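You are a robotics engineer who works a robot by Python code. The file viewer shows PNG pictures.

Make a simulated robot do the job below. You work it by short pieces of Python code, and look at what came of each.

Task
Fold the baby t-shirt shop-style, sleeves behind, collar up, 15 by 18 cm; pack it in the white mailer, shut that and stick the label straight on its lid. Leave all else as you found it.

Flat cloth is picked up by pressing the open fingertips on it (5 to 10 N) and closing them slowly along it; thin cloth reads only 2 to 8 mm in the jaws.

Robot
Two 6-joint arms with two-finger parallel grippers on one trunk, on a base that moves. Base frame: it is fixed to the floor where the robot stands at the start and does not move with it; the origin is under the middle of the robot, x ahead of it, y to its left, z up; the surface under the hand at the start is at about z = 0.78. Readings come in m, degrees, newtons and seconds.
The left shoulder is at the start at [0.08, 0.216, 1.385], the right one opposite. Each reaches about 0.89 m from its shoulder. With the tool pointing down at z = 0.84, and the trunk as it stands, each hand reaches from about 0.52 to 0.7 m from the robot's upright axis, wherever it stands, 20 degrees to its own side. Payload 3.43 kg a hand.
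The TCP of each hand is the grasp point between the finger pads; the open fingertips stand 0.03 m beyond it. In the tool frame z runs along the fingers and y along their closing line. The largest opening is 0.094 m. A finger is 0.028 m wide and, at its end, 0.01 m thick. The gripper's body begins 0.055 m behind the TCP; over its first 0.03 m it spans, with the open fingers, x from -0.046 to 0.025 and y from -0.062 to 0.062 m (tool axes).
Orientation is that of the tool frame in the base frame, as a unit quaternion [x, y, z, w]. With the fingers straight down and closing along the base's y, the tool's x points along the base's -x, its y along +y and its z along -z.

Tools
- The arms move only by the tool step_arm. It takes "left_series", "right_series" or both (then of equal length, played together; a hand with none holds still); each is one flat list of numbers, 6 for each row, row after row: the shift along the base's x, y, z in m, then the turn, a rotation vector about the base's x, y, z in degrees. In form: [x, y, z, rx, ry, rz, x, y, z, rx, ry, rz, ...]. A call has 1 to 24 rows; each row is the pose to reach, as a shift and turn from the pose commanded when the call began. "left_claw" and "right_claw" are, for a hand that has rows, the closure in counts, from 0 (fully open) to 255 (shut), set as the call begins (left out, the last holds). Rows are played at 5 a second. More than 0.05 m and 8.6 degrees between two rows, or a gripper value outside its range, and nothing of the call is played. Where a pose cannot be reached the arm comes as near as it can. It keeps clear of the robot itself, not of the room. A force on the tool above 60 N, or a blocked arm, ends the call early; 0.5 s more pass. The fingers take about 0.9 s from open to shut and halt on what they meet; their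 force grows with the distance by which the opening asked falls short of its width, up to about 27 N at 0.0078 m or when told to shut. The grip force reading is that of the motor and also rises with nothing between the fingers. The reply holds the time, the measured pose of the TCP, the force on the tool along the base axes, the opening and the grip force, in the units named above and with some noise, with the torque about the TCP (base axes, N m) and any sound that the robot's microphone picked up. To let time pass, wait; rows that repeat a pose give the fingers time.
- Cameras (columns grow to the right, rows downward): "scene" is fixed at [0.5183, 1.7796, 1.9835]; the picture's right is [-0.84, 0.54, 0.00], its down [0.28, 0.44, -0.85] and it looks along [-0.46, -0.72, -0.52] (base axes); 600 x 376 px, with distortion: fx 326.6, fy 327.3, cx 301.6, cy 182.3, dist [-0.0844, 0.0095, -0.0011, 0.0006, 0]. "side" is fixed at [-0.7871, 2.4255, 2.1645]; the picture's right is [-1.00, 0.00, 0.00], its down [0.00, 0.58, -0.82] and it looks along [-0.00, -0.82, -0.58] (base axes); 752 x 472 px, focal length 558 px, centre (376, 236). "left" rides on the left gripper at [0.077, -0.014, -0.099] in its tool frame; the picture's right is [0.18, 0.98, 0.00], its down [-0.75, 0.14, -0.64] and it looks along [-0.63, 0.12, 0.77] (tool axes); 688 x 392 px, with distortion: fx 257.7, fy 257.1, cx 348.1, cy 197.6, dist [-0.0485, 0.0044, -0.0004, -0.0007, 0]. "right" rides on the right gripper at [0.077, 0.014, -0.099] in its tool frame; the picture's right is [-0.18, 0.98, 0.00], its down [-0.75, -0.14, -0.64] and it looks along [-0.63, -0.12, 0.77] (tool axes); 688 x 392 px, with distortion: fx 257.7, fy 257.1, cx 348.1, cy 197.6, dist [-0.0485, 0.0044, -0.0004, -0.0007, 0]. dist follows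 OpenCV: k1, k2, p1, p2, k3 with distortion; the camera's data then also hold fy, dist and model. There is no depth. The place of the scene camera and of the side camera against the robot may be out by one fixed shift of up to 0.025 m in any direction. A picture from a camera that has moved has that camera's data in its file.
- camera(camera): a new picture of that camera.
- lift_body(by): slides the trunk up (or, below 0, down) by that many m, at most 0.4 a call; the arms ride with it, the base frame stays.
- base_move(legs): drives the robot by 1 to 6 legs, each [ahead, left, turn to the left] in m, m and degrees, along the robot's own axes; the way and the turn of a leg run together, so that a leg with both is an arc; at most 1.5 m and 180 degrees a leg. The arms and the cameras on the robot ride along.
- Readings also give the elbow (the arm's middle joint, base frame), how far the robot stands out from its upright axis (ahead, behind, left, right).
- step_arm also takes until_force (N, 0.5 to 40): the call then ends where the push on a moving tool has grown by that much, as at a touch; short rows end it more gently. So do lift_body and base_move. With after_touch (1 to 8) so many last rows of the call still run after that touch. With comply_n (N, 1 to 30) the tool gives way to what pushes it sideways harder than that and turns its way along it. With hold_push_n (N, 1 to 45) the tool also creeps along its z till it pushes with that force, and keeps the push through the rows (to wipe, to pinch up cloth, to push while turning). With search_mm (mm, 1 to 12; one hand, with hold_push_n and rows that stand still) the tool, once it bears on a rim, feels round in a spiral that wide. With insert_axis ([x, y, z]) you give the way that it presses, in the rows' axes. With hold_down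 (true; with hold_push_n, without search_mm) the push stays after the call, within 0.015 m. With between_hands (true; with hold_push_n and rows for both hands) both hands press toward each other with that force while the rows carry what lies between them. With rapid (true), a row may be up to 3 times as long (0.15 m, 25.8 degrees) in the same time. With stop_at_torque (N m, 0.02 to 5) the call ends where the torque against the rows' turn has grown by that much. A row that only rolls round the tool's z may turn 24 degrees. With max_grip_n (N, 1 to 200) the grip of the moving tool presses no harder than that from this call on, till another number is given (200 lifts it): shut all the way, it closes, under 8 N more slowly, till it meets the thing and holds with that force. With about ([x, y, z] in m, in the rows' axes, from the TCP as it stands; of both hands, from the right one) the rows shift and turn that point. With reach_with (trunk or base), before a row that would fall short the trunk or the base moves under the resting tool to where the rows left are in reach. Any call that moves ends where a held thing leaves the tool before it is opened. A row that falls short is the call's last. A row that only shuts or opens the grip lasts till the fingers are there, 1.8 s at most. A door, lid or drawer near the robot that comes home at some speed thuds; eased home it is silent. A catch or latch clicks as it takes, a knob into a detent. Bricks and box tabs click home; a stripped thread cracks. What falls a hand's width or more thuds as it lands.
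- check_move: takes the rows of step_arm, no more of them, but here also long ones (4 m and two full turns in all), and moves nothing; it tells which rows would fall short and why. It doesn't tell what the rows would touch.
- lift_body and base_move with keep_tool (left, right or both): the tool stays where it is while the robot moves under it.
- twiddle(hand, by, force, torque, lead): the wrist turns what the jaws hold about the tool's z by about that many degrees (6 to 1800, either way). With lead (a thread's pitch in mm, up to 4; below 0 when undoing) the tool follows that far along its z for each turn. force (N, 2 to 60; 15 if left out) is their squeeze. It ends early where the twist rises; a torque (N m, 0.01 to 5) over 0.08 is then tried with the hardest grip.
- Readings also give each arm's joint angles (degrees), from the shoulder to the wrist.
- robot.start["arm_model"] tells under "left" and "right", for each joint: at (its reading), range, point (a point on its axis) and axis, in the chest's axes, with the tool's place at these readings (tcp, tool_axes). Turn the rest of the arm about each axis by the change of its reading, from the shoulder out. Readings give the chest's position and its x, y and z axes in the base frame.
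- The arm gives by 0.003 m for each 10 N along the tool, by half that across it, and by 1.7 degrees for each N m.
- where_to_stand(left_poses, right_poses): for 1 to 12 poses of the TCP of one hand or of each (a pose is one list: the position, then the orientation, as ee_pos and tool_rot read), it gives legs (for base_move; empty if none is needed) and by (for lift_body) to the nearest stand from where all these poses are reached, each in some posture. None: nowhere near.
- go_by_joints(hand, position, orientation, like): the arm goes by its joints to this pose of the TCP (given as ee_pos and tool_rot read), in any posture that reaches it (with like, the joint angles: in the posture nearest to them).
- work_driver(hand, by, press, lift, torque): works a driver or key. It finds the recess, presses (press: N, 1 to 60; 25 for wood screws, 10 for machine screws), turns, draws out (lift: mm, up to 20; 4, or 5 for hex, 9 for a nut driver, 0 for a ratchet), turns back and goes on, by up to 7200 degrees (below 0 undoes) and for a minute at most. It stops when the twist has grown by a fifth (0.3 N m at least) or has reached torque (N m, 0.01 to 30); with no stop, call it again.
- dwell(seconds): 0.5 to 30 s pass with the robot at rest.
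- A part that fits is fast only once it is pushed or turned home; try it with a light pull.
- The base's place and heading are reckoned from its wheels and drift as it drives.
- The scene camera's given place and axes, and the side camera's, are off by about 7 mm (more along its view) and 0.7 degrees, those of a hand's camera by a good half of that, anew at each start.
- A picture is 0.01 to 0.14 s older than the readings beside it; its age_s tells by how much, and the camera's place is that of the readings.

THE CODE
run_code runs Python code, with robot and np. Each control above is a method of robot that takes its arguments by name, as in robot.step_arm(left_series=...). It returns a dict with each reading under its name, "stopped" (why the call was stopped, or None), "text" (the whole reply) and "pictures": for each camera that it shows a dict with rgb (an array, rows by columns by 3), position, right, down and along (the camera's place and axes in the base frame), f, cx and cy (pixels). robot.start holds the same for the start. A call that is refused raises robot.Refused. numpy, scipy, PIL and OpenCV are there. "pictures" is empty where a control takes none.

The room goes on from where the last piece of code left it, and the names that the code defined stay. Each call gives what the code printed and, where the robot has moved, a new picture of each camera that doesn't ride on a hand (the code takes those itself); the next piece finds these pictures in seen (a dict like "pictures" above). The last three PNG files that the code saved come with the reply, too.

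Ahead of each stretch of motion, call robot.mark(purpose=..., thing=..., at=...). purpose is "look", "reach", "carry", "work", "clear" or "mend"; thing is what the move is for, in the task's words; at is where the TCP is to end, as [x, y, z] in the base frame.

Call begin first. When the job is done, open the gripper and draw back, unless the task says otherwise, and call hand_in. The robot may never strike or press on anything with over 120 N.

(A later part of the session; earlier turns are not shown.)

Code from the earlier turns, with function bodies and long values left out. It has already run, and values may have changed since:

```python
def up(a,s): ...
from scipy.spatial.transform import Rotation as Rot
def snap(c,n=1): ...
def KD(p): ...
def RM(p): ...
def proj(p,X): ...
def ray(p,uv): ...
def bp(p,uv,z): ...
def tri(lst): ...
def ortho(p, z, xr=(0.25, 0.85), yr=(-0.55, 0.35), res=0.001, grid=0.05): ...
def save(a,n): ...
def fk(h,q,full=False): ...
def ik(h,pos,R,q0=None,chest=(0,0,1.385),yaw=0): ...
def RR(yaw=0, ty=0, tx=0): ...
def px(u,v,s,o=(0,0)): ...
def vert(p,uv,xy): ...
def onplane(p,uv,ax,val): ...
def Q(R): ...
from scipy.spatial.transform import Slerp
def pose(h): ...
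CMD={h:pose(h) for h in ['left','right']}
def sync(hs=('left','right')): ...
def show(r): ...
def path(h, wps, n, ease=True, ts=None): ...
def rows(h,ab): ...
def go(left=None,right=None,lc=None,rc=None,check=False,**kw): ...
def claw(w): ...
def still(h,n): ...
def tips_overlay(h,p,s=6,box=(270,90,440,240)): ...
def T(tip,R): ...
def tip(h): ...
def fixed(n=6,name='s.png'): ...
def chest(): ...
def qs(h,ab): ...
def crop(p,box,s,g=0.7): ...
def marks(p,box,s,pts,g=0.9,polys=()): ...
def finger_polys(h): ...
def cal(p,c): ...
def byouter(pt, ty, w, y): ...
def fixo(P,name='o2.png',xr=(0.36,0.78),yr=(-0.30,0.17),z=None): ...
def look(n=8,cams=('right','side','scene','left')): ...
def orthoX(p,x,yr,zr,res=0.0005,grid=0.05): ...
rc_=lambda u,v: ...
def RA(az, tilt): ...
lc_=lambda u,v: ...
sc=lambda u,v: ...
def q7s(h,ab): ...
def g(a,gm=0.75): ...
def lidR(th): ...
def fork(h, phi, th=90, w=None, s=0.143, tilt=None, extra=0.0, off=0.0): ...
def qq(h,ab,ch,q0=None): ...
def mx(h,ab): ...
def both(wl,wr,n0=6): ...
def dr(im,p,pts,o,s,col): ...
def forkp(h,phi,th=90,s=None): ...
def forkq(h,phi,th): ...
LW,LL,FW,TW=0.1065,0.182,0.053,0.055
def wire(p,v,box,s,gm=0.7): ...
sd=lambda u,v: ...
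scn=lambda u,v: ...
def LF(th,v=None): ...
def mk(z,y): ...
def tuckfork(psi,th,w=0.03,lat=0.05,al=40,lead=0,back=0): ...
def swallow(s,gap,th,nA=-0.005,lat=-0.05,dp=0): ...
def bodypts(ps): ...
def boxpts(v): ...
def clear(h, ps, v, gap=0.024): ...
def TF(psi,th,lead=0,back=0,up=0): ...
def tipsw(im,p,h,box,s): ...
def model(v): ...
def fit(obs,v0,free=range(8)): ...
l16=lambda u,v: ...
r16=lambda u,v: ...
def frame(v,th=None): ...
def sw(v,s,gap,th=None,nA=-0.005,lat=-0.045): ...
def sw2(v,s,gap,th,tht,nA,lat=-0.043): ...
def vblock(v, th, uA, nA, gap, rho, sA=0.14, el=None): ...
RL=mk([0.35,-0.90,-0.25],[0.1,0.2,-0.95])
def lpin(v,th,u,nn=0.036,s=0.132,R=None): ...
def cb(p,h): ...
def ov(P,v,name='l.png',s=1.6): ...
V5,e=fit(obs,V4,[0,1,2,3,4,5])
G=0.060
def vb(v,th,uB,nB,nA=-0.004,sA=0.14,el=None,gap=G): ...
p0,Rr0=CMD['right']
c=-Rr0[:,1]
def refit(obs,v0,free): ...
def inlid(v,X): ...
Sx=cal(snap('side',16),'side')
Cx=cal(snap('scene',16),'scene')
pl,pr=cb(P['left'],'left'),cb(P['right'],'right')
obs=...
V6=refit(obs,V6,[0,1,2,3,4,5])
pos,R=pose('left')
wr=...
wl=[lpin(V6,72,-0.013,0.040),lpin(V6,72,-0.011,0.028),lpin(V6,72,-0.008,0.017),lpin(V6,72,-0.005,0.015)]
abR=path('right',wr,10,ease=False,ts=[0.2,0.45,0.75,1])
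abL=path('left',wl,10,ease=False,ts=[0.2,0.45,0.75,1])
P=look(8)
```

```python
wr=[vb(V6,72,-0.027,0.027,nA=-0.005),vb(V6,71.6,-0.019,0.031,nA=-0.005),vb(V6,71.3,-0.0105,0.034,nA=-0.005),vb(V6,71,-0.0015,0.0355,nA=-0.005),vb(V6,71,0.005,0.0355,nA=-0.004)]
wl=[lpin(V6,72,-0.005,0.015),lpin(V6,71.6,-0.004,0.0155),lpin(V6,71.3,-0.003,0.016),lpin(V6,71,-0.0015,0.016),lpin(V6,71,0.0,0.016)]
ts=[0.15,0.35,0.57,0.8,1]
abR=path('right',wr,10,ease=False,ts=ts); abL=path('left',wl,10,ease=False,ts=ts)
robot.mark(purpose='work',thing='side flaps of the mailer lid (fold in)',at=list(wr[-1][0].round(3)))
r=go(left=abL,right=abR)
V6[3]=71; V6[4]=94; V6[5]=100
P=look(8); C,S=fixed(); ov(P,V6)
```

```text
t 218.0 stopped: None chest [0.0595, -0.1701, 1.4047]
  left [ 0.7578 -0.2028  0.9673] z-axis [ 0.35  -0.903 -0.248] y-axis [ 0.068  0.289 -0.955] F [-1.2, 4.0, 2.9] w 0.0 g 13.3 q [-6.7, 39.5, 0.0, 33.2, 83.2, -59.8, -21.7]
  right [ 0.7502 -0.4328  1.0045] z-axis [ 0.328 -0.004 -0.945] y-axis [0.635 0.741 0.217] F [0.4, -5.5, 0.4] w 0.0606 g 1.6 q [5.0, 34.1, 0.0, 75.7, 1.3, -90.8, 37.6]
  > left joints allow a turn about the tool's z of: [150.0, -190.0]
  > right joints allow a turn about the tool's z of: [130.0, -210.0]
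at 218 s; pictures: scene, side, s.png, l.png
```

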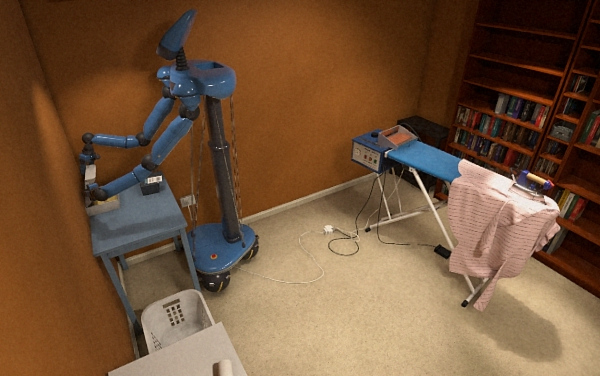

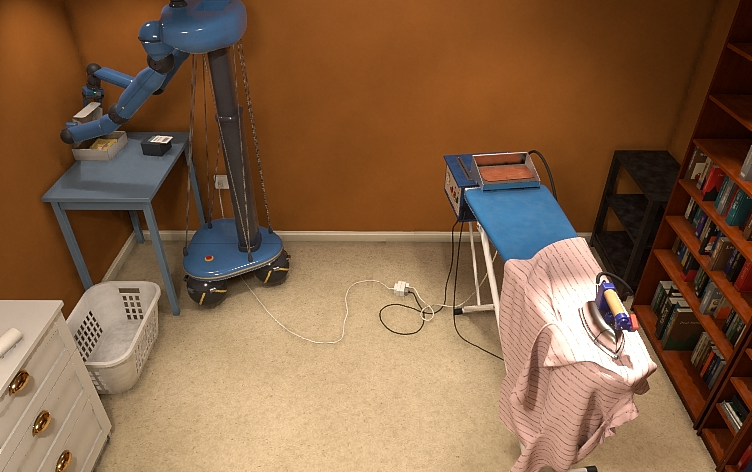

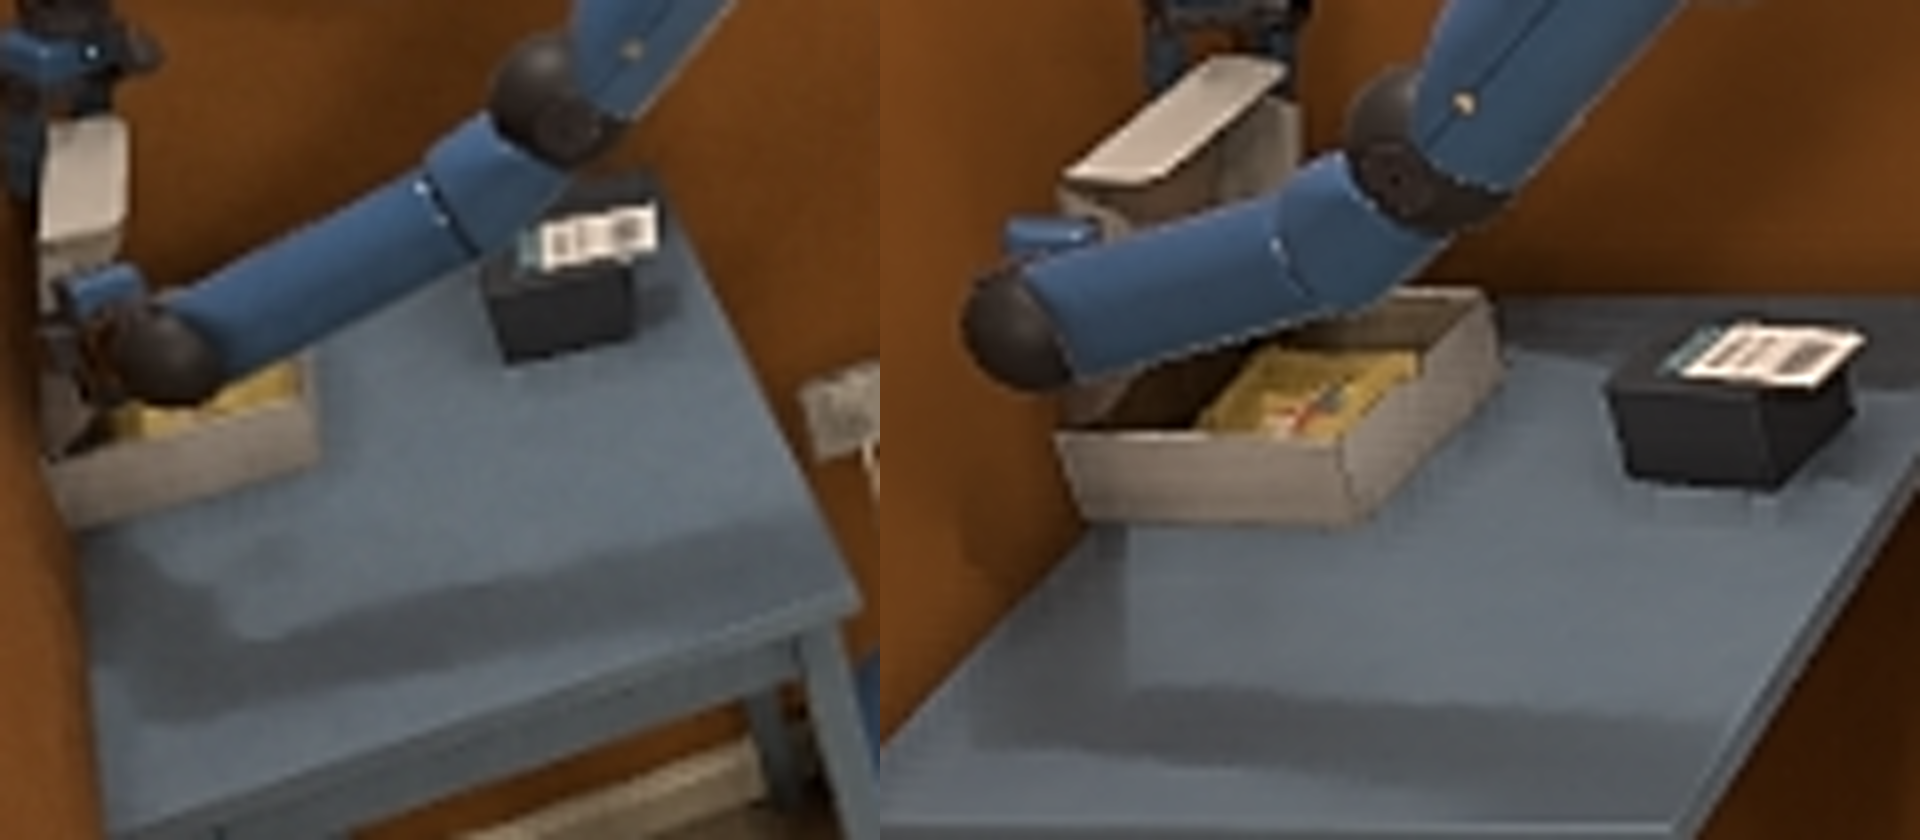

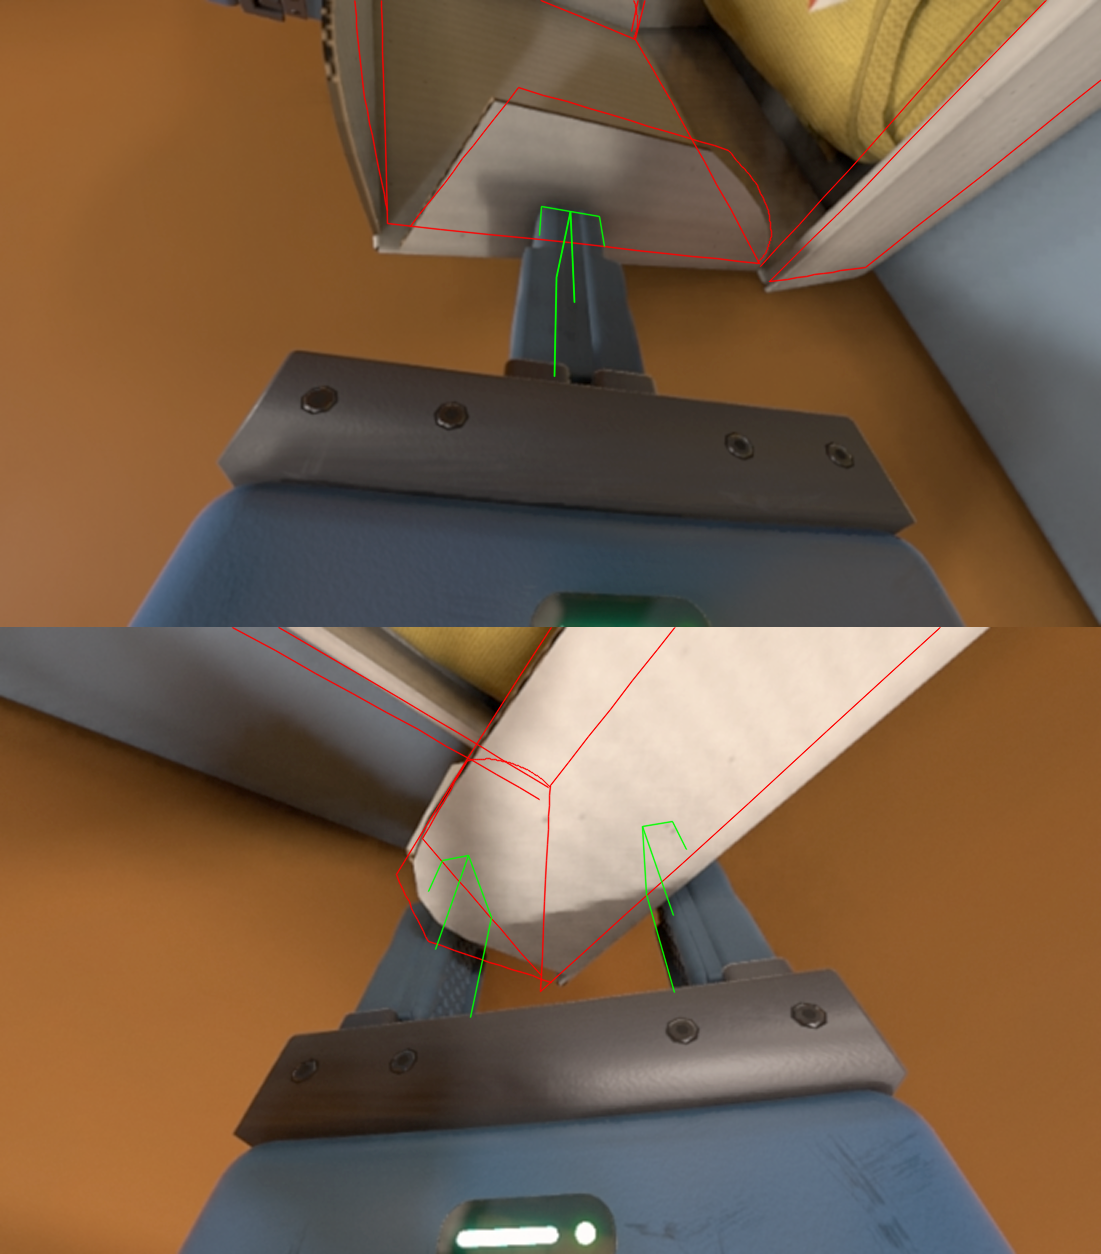

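```python
Sx=cal(snap('side',16),'side'); Cx=cal(snap('scene',16),'scene'); pl,pr=cb(P['left'],'left'),cb(P['right'],'right')
obs=[(Sx,'flb',sd(1352,527)),(Sx,'tl',sd(1062,186)),(Sx,'flo',sd(1336,440)),(Sx,'blb',sd(1082,519)),(Sx,'fro',sd(1481,290)),(Cx,'flb',scn(320,463)),
     (pr,'rt',r16(407,852)),(pr,'rl',r16(452,765)),(pr,'tr',r16(560,980)),(pl,'hr',l16(637,28)),(pl,'blo',l16(767,291)),(pl,'blb',l16(877,272)),(pl,'tl',l16(378,248)),(pl,'lt',l16(494,99)),(pl,'ll',l16(712,152))]
V7=refit(obs,V6,[0,1,2,3,4,5])
pos,R=pose('right')
for nm,vv in (('A corner',(0.014,0.03,0.03)),('B corner',(0.014,-0.03,0.03))): print(nm,inlid(V7,pos+R@np.array(vv))+[LW,0,0])
pos,R=pose('left'); print('lpin',inlid(V7,pos+R@np.array([0.013,-0.007,0.03]))-[LW,0,0])
ov(P,V7)
```

```text
[  0.8099  -0.3397  -3.0262  72.7821 107.3497  86.2594  77.       0.    ] [2.6 1.7 0.1 0.7 1.6 0.8 0.3 0.3 1.7 2.9 1.4 3.1 2.2 1.4 0.6]
A corner [ 0.0428  0.1393 -0.0041]
B corner [-0.0036  0.1374  0.0338]
lpin [-0.0059  0.1317  0.0216]
at 218 s; pictures: l.png
```

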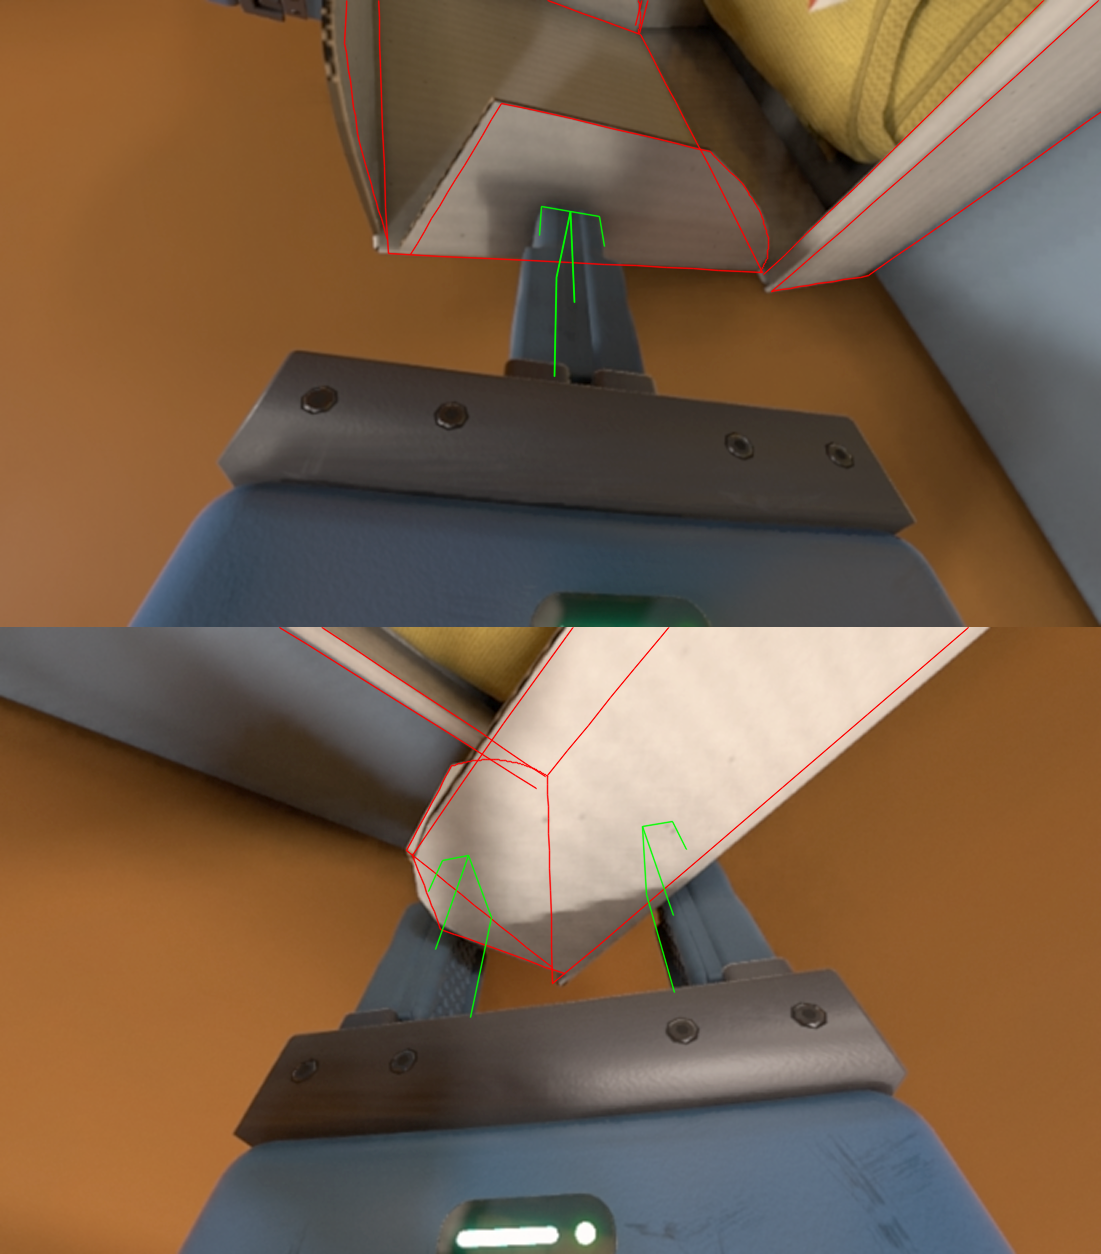

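```python
V7[0]=0.811; V7[2]=-2.7
th0=72.6
def both_at(th,el):
    return lpin(V7,th,0.0062,0.0214,0.1317),vb(V7,th,0.002,0.034,nA=-0.0035,sA=0.139,el=el)
seq=[(72.4,71.3),(72,71),(70,70.5),(66.5,69.5),(62.5,68.5),(58,67.3),(53.5,66),(49,65),(45,64),(42,63.2),(40,62.8)]
abL=[both_at(*s_)[0] for s_ in seq]; abR=[both_at(*s_)[1] for s_ in seq]
abR[0]=((abR[0][0]+CMD['right'][0])/2,abR[0][1])
print(mx('left',abL),mx('right',abR),abL[0][0]-CMD['left'][0],abR[1][0]-CMD['right'][0]); print(qq('left',abL[::2],chest())); print(qq('right',abR[::2],chest()))
robot.mark(purpose='work',thing='mailer lid (lower, side flaps inside)',at=list(abR[-1][0].round(3)))
r=go(left=abL,right=abR,until_force=14)
V7[3]=40; V7[5]=92
P=look(8); C,S=fixed(); ov(P,V7)
```

```text
(np.float64(0.01), np.float64(0.0)) (np.float64(0.012), np.float64(1.3)) [-0.0007  0.0005 -0.0005] [-0.0007  0.005   0.0001]
[(33, 82, -59, -21, 0.0), (35, 82, -59, -20, 0.0), (40, 81, -59, -19, 0.0), (43, 82, -59, -19, 0.0), (43, 83, -59, -21, 0.0), (42, 84, -58, -23, 0.0)]
[(74, 0, -90, 37, 0.0), (77, 0, -90, 37, 0.0), (82, 0, -89, 37, 0.0), (88, 0, -87, 37, 0.0), (91, 0, -84, 37, 0.0), (93, 0, -82, 37, 0.0)]
t 222.1 stopped: None chest [0.0595, -0.1699, 1.4047]
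  left [ 0.703  -0.2004  0.9165] z-axis [ 0.35  -0.903 -0.248] y-axis [ 0.068  0.289 -0.955] F [-0.6, 1.8, 3.1] w 0.0 g 13.8 q [-7.2, 28.9, 0.0, 42.2, 84.1, -59.1, -23.3]
  right [ 0.6818 -0.4232  0.9616] z-axis [ 0.456 -0.019 -0.89 ] y-axis [0.592 0.752 0.288] F [2.6, 0.0, 4.1] w 0.0602 g 0.5 q [4.4, 16.6, 0.0, 93.8, 0.9, -83.2, 37.3]
  > left joints allow a turn about the tool's z of: [150.0, -190.0]
  > right joints allow a turn about the tool's z of: [130.0, -210.0]
at 222 s; pictures: scene, side, s.png, l.png
```

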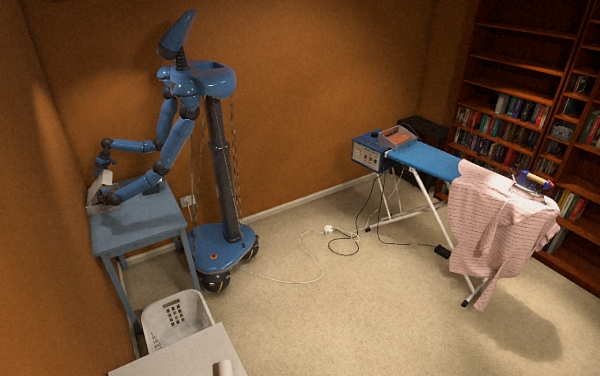

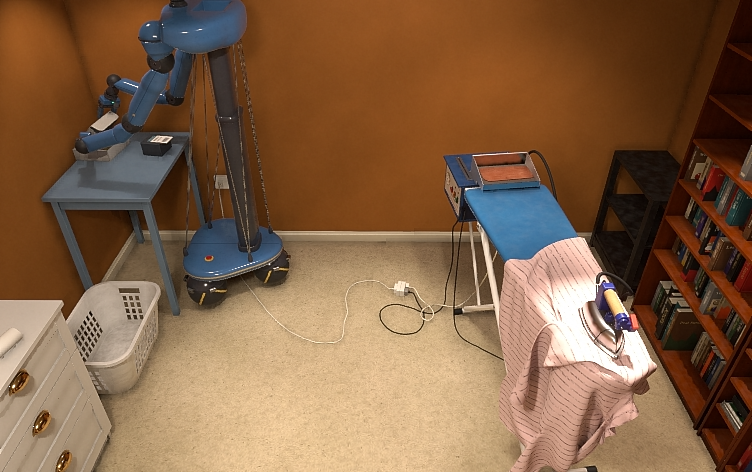

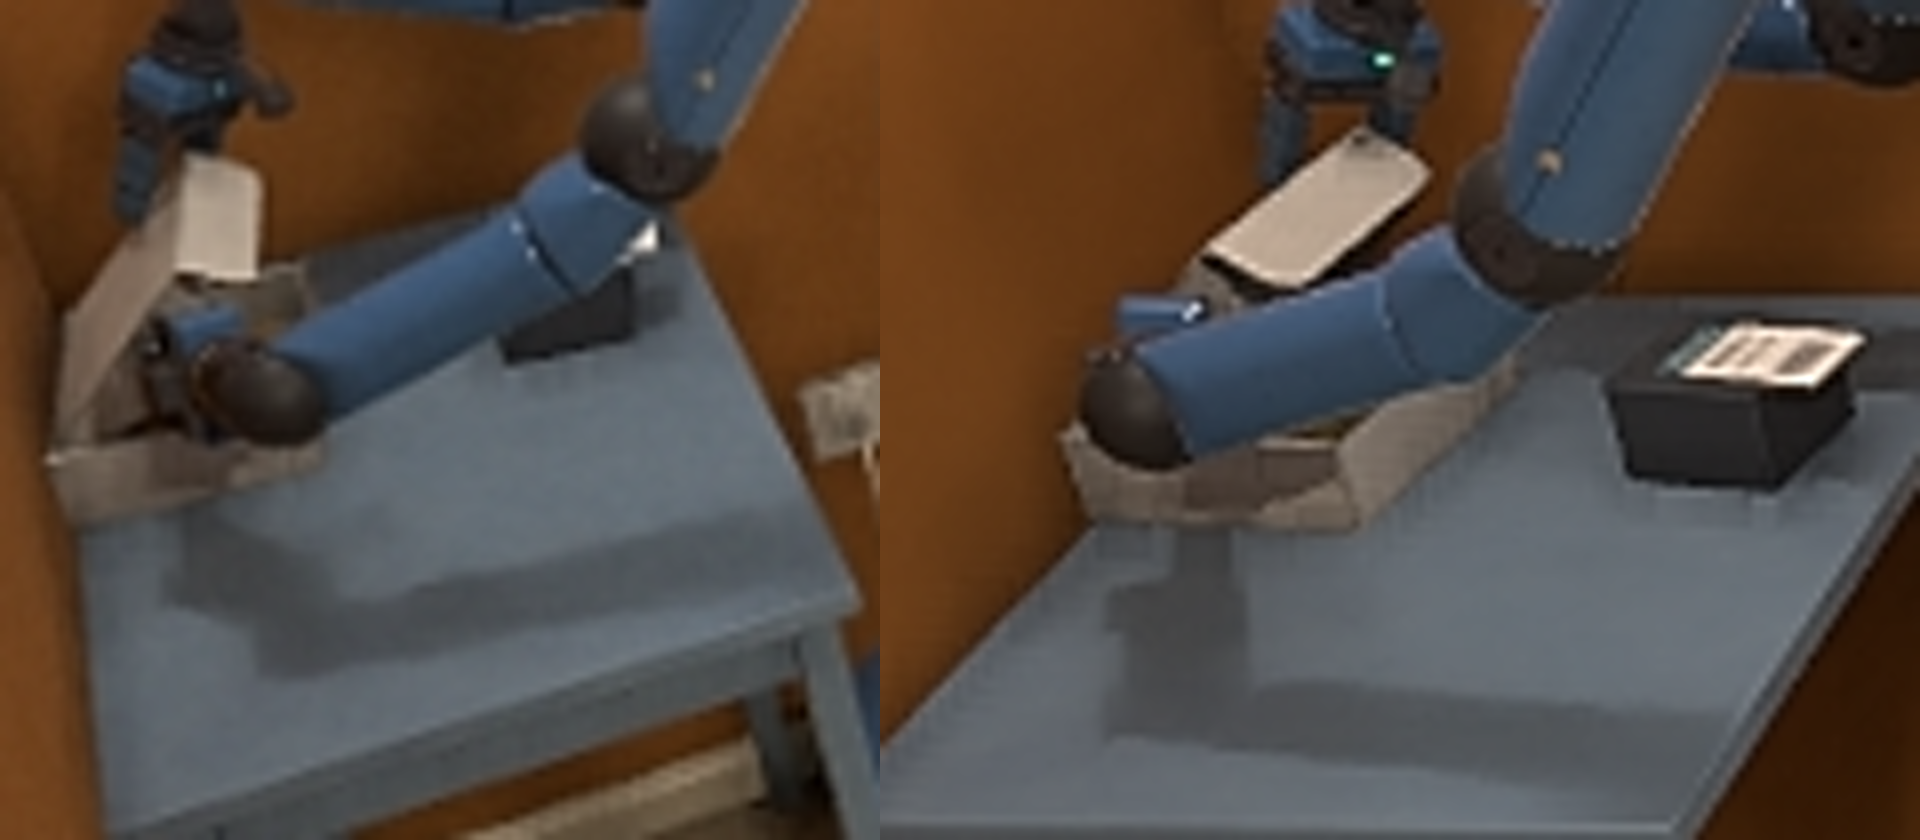

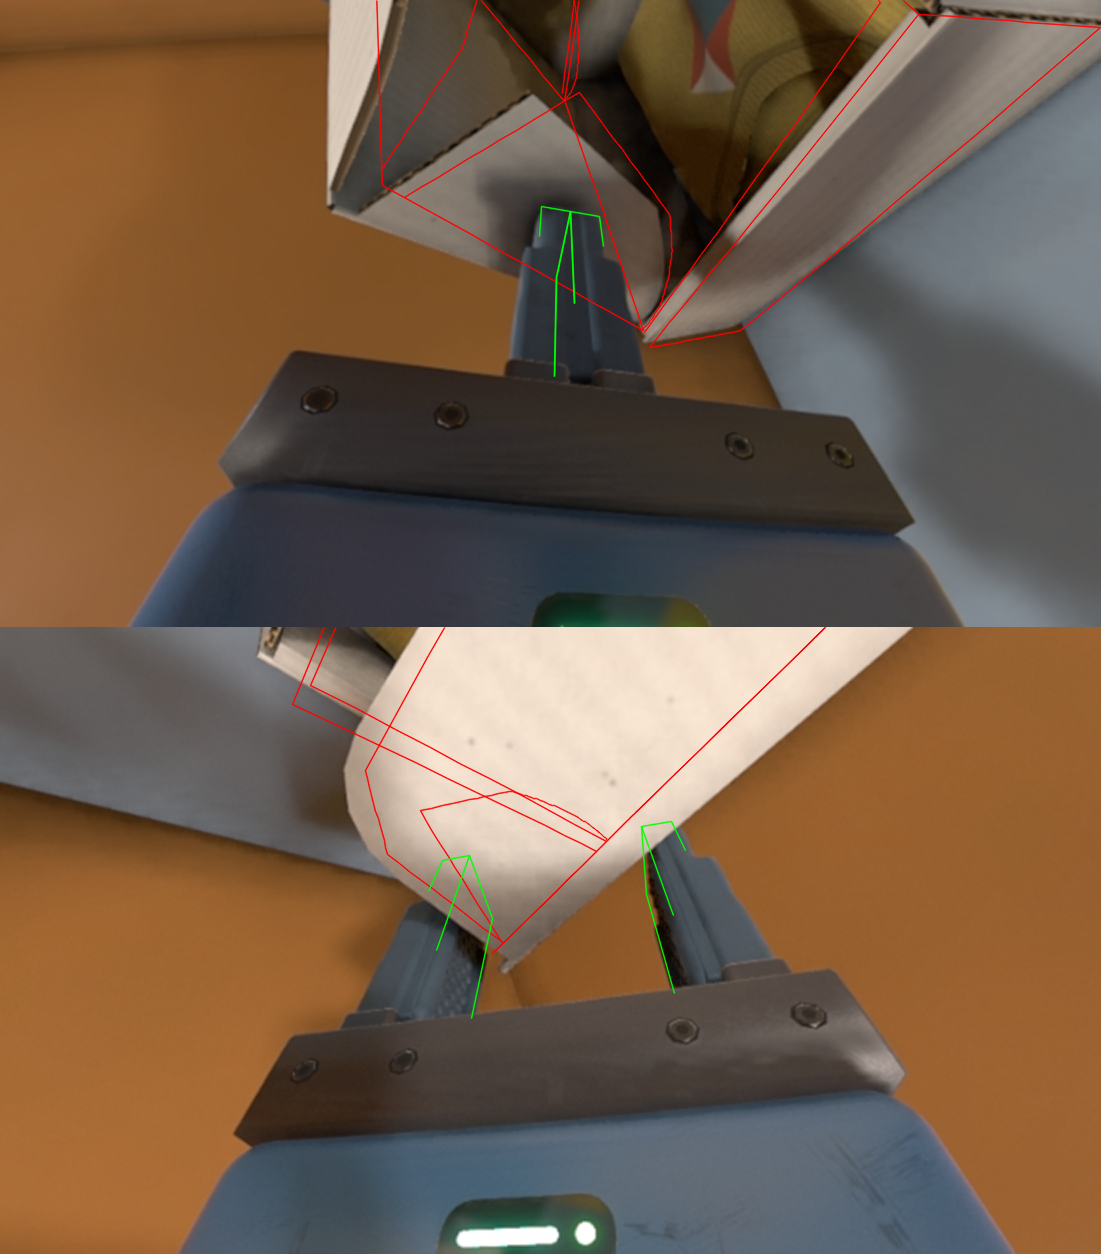

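```python
Sx=cal(snap('side',16),'side'); Cx=cal(snap('scene',16),'scene'); pl,pr=cb(snap('left',16),'left'),cb(P['right'],'right')
obs=[(Sx,'flb',sd(1357,531)),(Sx,'tl',sd(1207,252)),(Sx,'tr',sd(1360,132)),(Sx,'flo',sd(1340,446)),(Sx,'blb',sd(1086,517)),(Sx,'blo',sd(1062,430)),(Cx,'flb',scn(326,466)),(Cx,'blb',scn(68,524)),(Cx,'tr',scn(187,155)),(Cx,'tl',scn(177,270)),(Cx,'fro',scn(300,262)),
     (pr,'fro',r16(259,657)),(pr,'tr',r16(503,966)),(pl,'blo',l16(646,341)),(pl,'blb',l16(741,324)),(pl,'tl',l16(332,207)),(pl,'lt',l16(532,93)),(pl,'ll',l16(657,207)),(pl,'flo',l16(945,14))]
V7[3]=46
V8=refit(obs,V7,[0,1,2,3,4,7])
pos,R=pose('right')
for nm,vv in (('A corner',(0.014,0.03,0.03)),('B corner',(0.014,-0.03,0.03))): print(nm,inlid(V8,pos+R@np.array(vv))+[LW,0,0])
pos,R=pose('left'); print('lpin',inlid(V8,pos+R@np.array([0.013,-0.007,0.03]))-[LW,0,0])
ov(P,V8,'a.png')
save(np.hstack([crop(pl,(230,0,430,130),5,0.45),wire(pl,V8,(230,0,430,130),5,0.45)])[:,:1990],'b.png')
save(np.hstack([wire(Sx,V8,(62,90,147,175),10),wire(Cx,V8,(70,145,155,230),10)]),'c.png')
```

```text
[  0.8025  -0.3402  -5.1684  43.9286 112.5227  92.      77.       0.6132] [1.5 0.6 2.7 0.9 0.7 0.6 0.2 1.  2.8 0.3 1.6 2.  1.9 1.2 1.5 2.1 1.  1.2 1.1]
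A corner [ 0.046   0.1303 -0.003 ]
B corner [-0.0021  0.1413  0.0311]
lpin [-0.0095  0.1258  0.0271]
at 222 s; pictures: a.png, b.png, c.png
```

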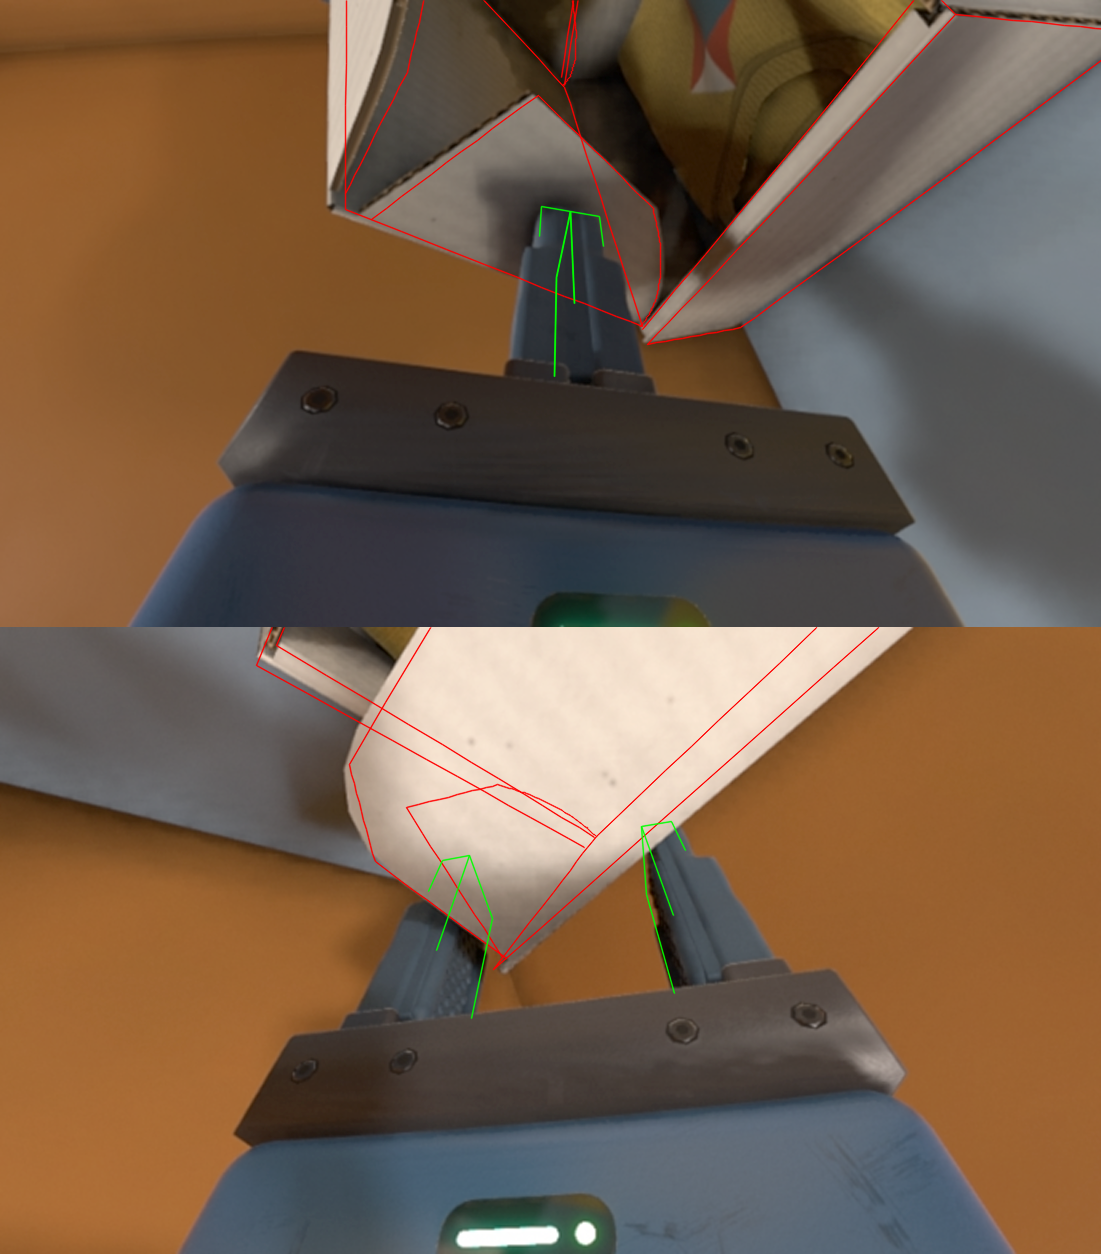

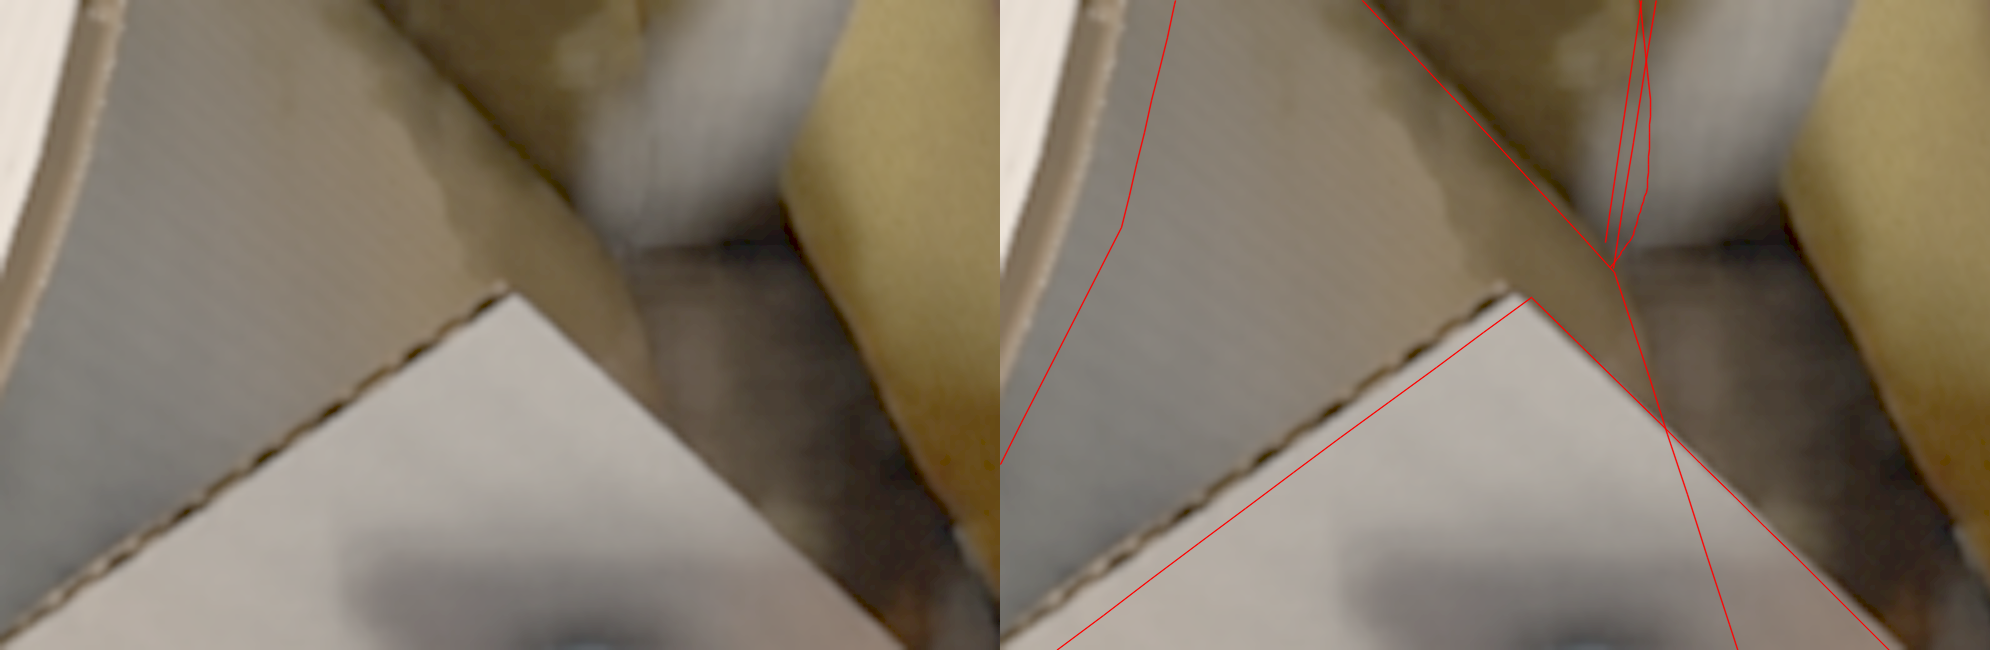

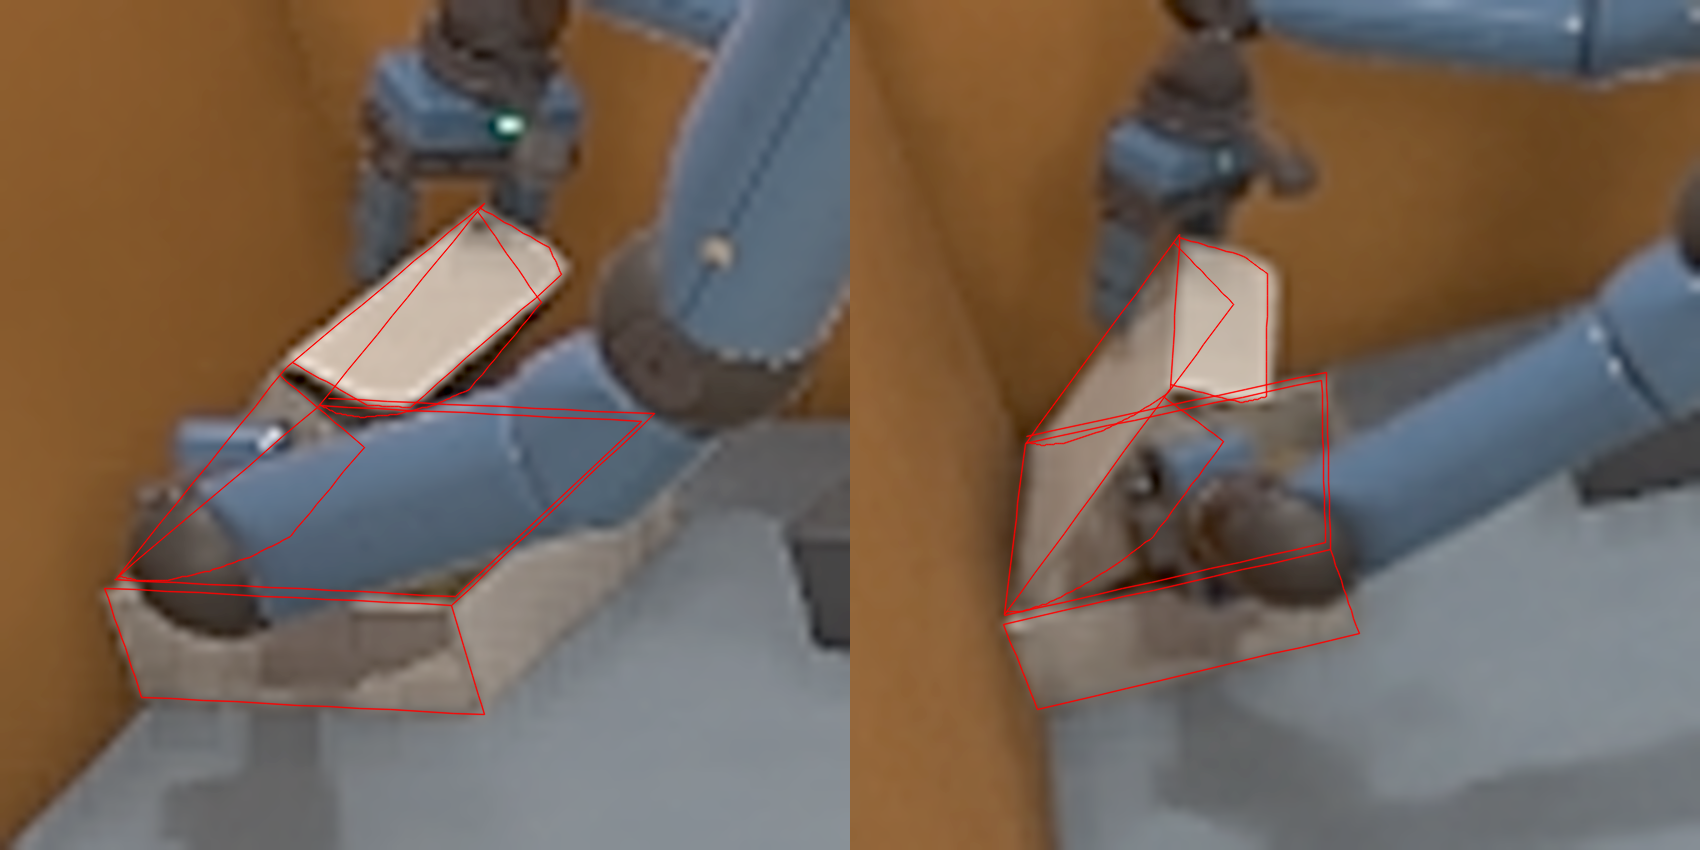

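```python
V8[7]=0; V8[3]=44.2; V8[0]=0.802
RT=mk([0.65,-0.65,-0.39],[-0.37,0.17,-0.91]); print(RT[:,0].round(2))
def tpin(v,th,psi,w=0.024,lat=0.02,off=0.0,R=None):
    R=RT if R is None else R
    H,e,d,n=frame(v,th); a=np.radians(psi); f=d*np.cos(a)+n*np.sin(a); no=d*np.sin(a)-n*np.cos(a)
    return T(H+d*LL+f*w+no*(0.002+off)+e*lat-R@np.array([-0.013,-0.009,0]),R)
def rA(v,th,rho=97,el=64,nA=-0.003,sA=0.130,uA=0.046): return vblock(v,th,uA,nA,G,rho,sA,el)
pos,R=CMD['right']; print(inlid(V8,pos+R@np.array([0.014,0.03,0.03]))+[LW,0,0], np.degrees(np.arcsin(-R[2,2])))
rho0=np.degrees(np.arctan2(0.048,0.036))
print(rA(V8,44.2,rho0,63)[0]-pos,np.degrees(Rot.from_matrix(rA(V8,44.2,rho0,63)[1]@R.T).magnitude()))
wr=[rA(V8,35,rho0,63),rA(V8,32,65,63.5),rA(V8,29,85),rA(V8,27.5,97),rA(V8,27,97)]
sl=Slerp([0,1],Rot.from_matrix([RL,RT]))
preT=tpin(V8,27,77,off=0.012)
wl=[lpin(V8,35,0.006,0.027,0.126),T([0.675,-0.185,0.902],sl(0.15).as_matrix()),T([0.595,-0.185,0.918],sl(0.55).as_matrix()),T([0.572,-0.245,0.92],sl(0.9).as_matrix()),preT]
ts=[0.2,0.38,0.6,0.8,1]
abR=path('right',wr,18,ease=False,ts=ts); abL=path('left',wl,18,ease=False,ts=ts)
print(preT[0]+0.03*RT[:,2],mx('left',abL),mx('right',abR))
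ths=np.interp(np.arange(1,19)/18,[0]+ts,[44,35,32,29,27.5,27]); o=[]
for t_,x in zip(ths,abL):
    v=V8.copy(); v[3]=t_; v[4]=90; o.append(min(clear('left',x,v,0).values()))
print(o); print(qq('left',abL[::3]+[preT,tpin(V8,13,102)],chest())); print(qq('right',abR[::3]+[rA(V8,0)],chest()))
print(min(np.linalg.norm(bodypts(a)[:,None]-bodypts(b)[None],axis=2).min() for a,b in list(zip(abL,abR))+[(tpin(V8,13,102),rA(V8,13))]), bodypts(tpin(V8,13,102))[:,2].min())
```

```text
[-0.66 -0.74  0.13]
[ 0.0457  0.1306 -0.0013] 62.8
[0.0013 0.0008 0.0013] 1.2052394867778444
[ 0.6043 -0.3114  0.9117] (np.float64(0.026), np.float64(3.5)) (np.float64(0.008), np.float64(5.1))
[6, 8, 8, 7, 17, 24, 26, 30, 33, 44, 52, 50, 45, 42, 39, 32, 22, 12]
[(38, 85, -58, -26, 0.0), (40, 85, -58, -26, 0.0), (62, 78, -59, -11, 0.0), (87, 70, -51, 9, 0.0), (96, 56, -38, 31, 0.0), (94, 34, -28, 59, 0.0), (86, 26, -24, 69, 0.0), (71, 45, -16, 49, 0.0)]
[(93, 0, -82, 37, 0.0), (93, 0, -81, 36, 0.0), (92, 0, -81, 25, 0.0), (91, 0, -81, 10, 0.0), (90, 0, -81, 0, 0.0), (90, 0, -81, -5, 0.0), (84, 0, -71, -4, 0.0)]
0.06317589879782352 0.8281322523528504
at 222 s; pictures: none, as the robot has not moved
```

```python
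zt=np.array([0.62,-0.58,-0.53]); zt/=np.linalg.norm(zt); xt=np.array([-0.58,-0.62,0.0]); RT=mk(zt,np.cross(zt,xt)); print(RT.round(2))
sl=Slerp([0,1],Rot.from_matrix([RL,RT])); preT=tpin(V8,27,77,off=0.012)
wl=[lpin(V8,35,0.006,0.027,0.126),T([0.675,-0.185,0.902],sl(0.15).as_matrix()),T([0.595,-0.188,0.918],sl(0.55).as_matrix()),T([0.574,-0.245,0.92],sl(0.9).as_matrix()),preT]
abL=path('left',wl,18,ease=False,ts=ts); print(qq('left',abL[::3]+[preT,tpin(V8,13,102)],chest()))
print(min(np.linalg.norm(bodypts(a)[:,None]-bodypts(b)[None],axis=2).min() for a,b in list(zip(abL,abR))+[(tpin(V8,13,102),rA(V8,13))]))
robot.mark(purpose='reach',thing='top flap of the mailer lid',at=list(preT[0].round(3)))
r=go(left=abL,right=abR)
V8[3]=27; V8[4]=V8[5]=89
P=look(8); C,S=fixed(); ov(P,V8)
```

```text
[[-0.68 -0.39  0.62]
 [-0.73  0.36 -0.58]
 [-0.   -0.85 -0.53]]
[(38, 85, -58, -26, 0.0), (40, 85, -58, -25, 0.0), (64, 76, -59, -9, 0.0), (90, 61, -52, 14, 0.0), (100, 40, -43, 41, 0.0), (97, 18, -39, 67, 0.0), (89, 12, -37, 75, 0.0), (76, 17, -27, 69, 0.0)]
0.06429569211853534
t 226.1 stopped: None chest [0.0598, -0.1702, 1.4048]
  left [ 0.5846 -0.292   0.9265] z-axis [ 0.62  -0.578 -0.53 ] y-axis [-0.385  0.365 -0.848] F [-2.5, 2.8, 2.5] w 0.0 g 13.3 q [-34.7, 4.7, 0.0, 89.9, 11.8, -37.5, 75.9]
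  right [ 0.6831 -0.4177  0.9422] z-axis [ 0.433 -0.039 -0.9  ] y-axis [-0.015  0.999 -0.051] F [2.1, 0.2, 1.9] w 0.0598 g 0.2 q [3.2, 16.8, 0.0, 90.3, -0.9, -81.3, -4.7]
  > left joints allow a turn about the tool's z of: [240.0, -90.0]
  > right joints allow a turn about the tool's z of: [170.0, -160.0]
at 226 s; pictures: scene, side, s.png, l.png
```

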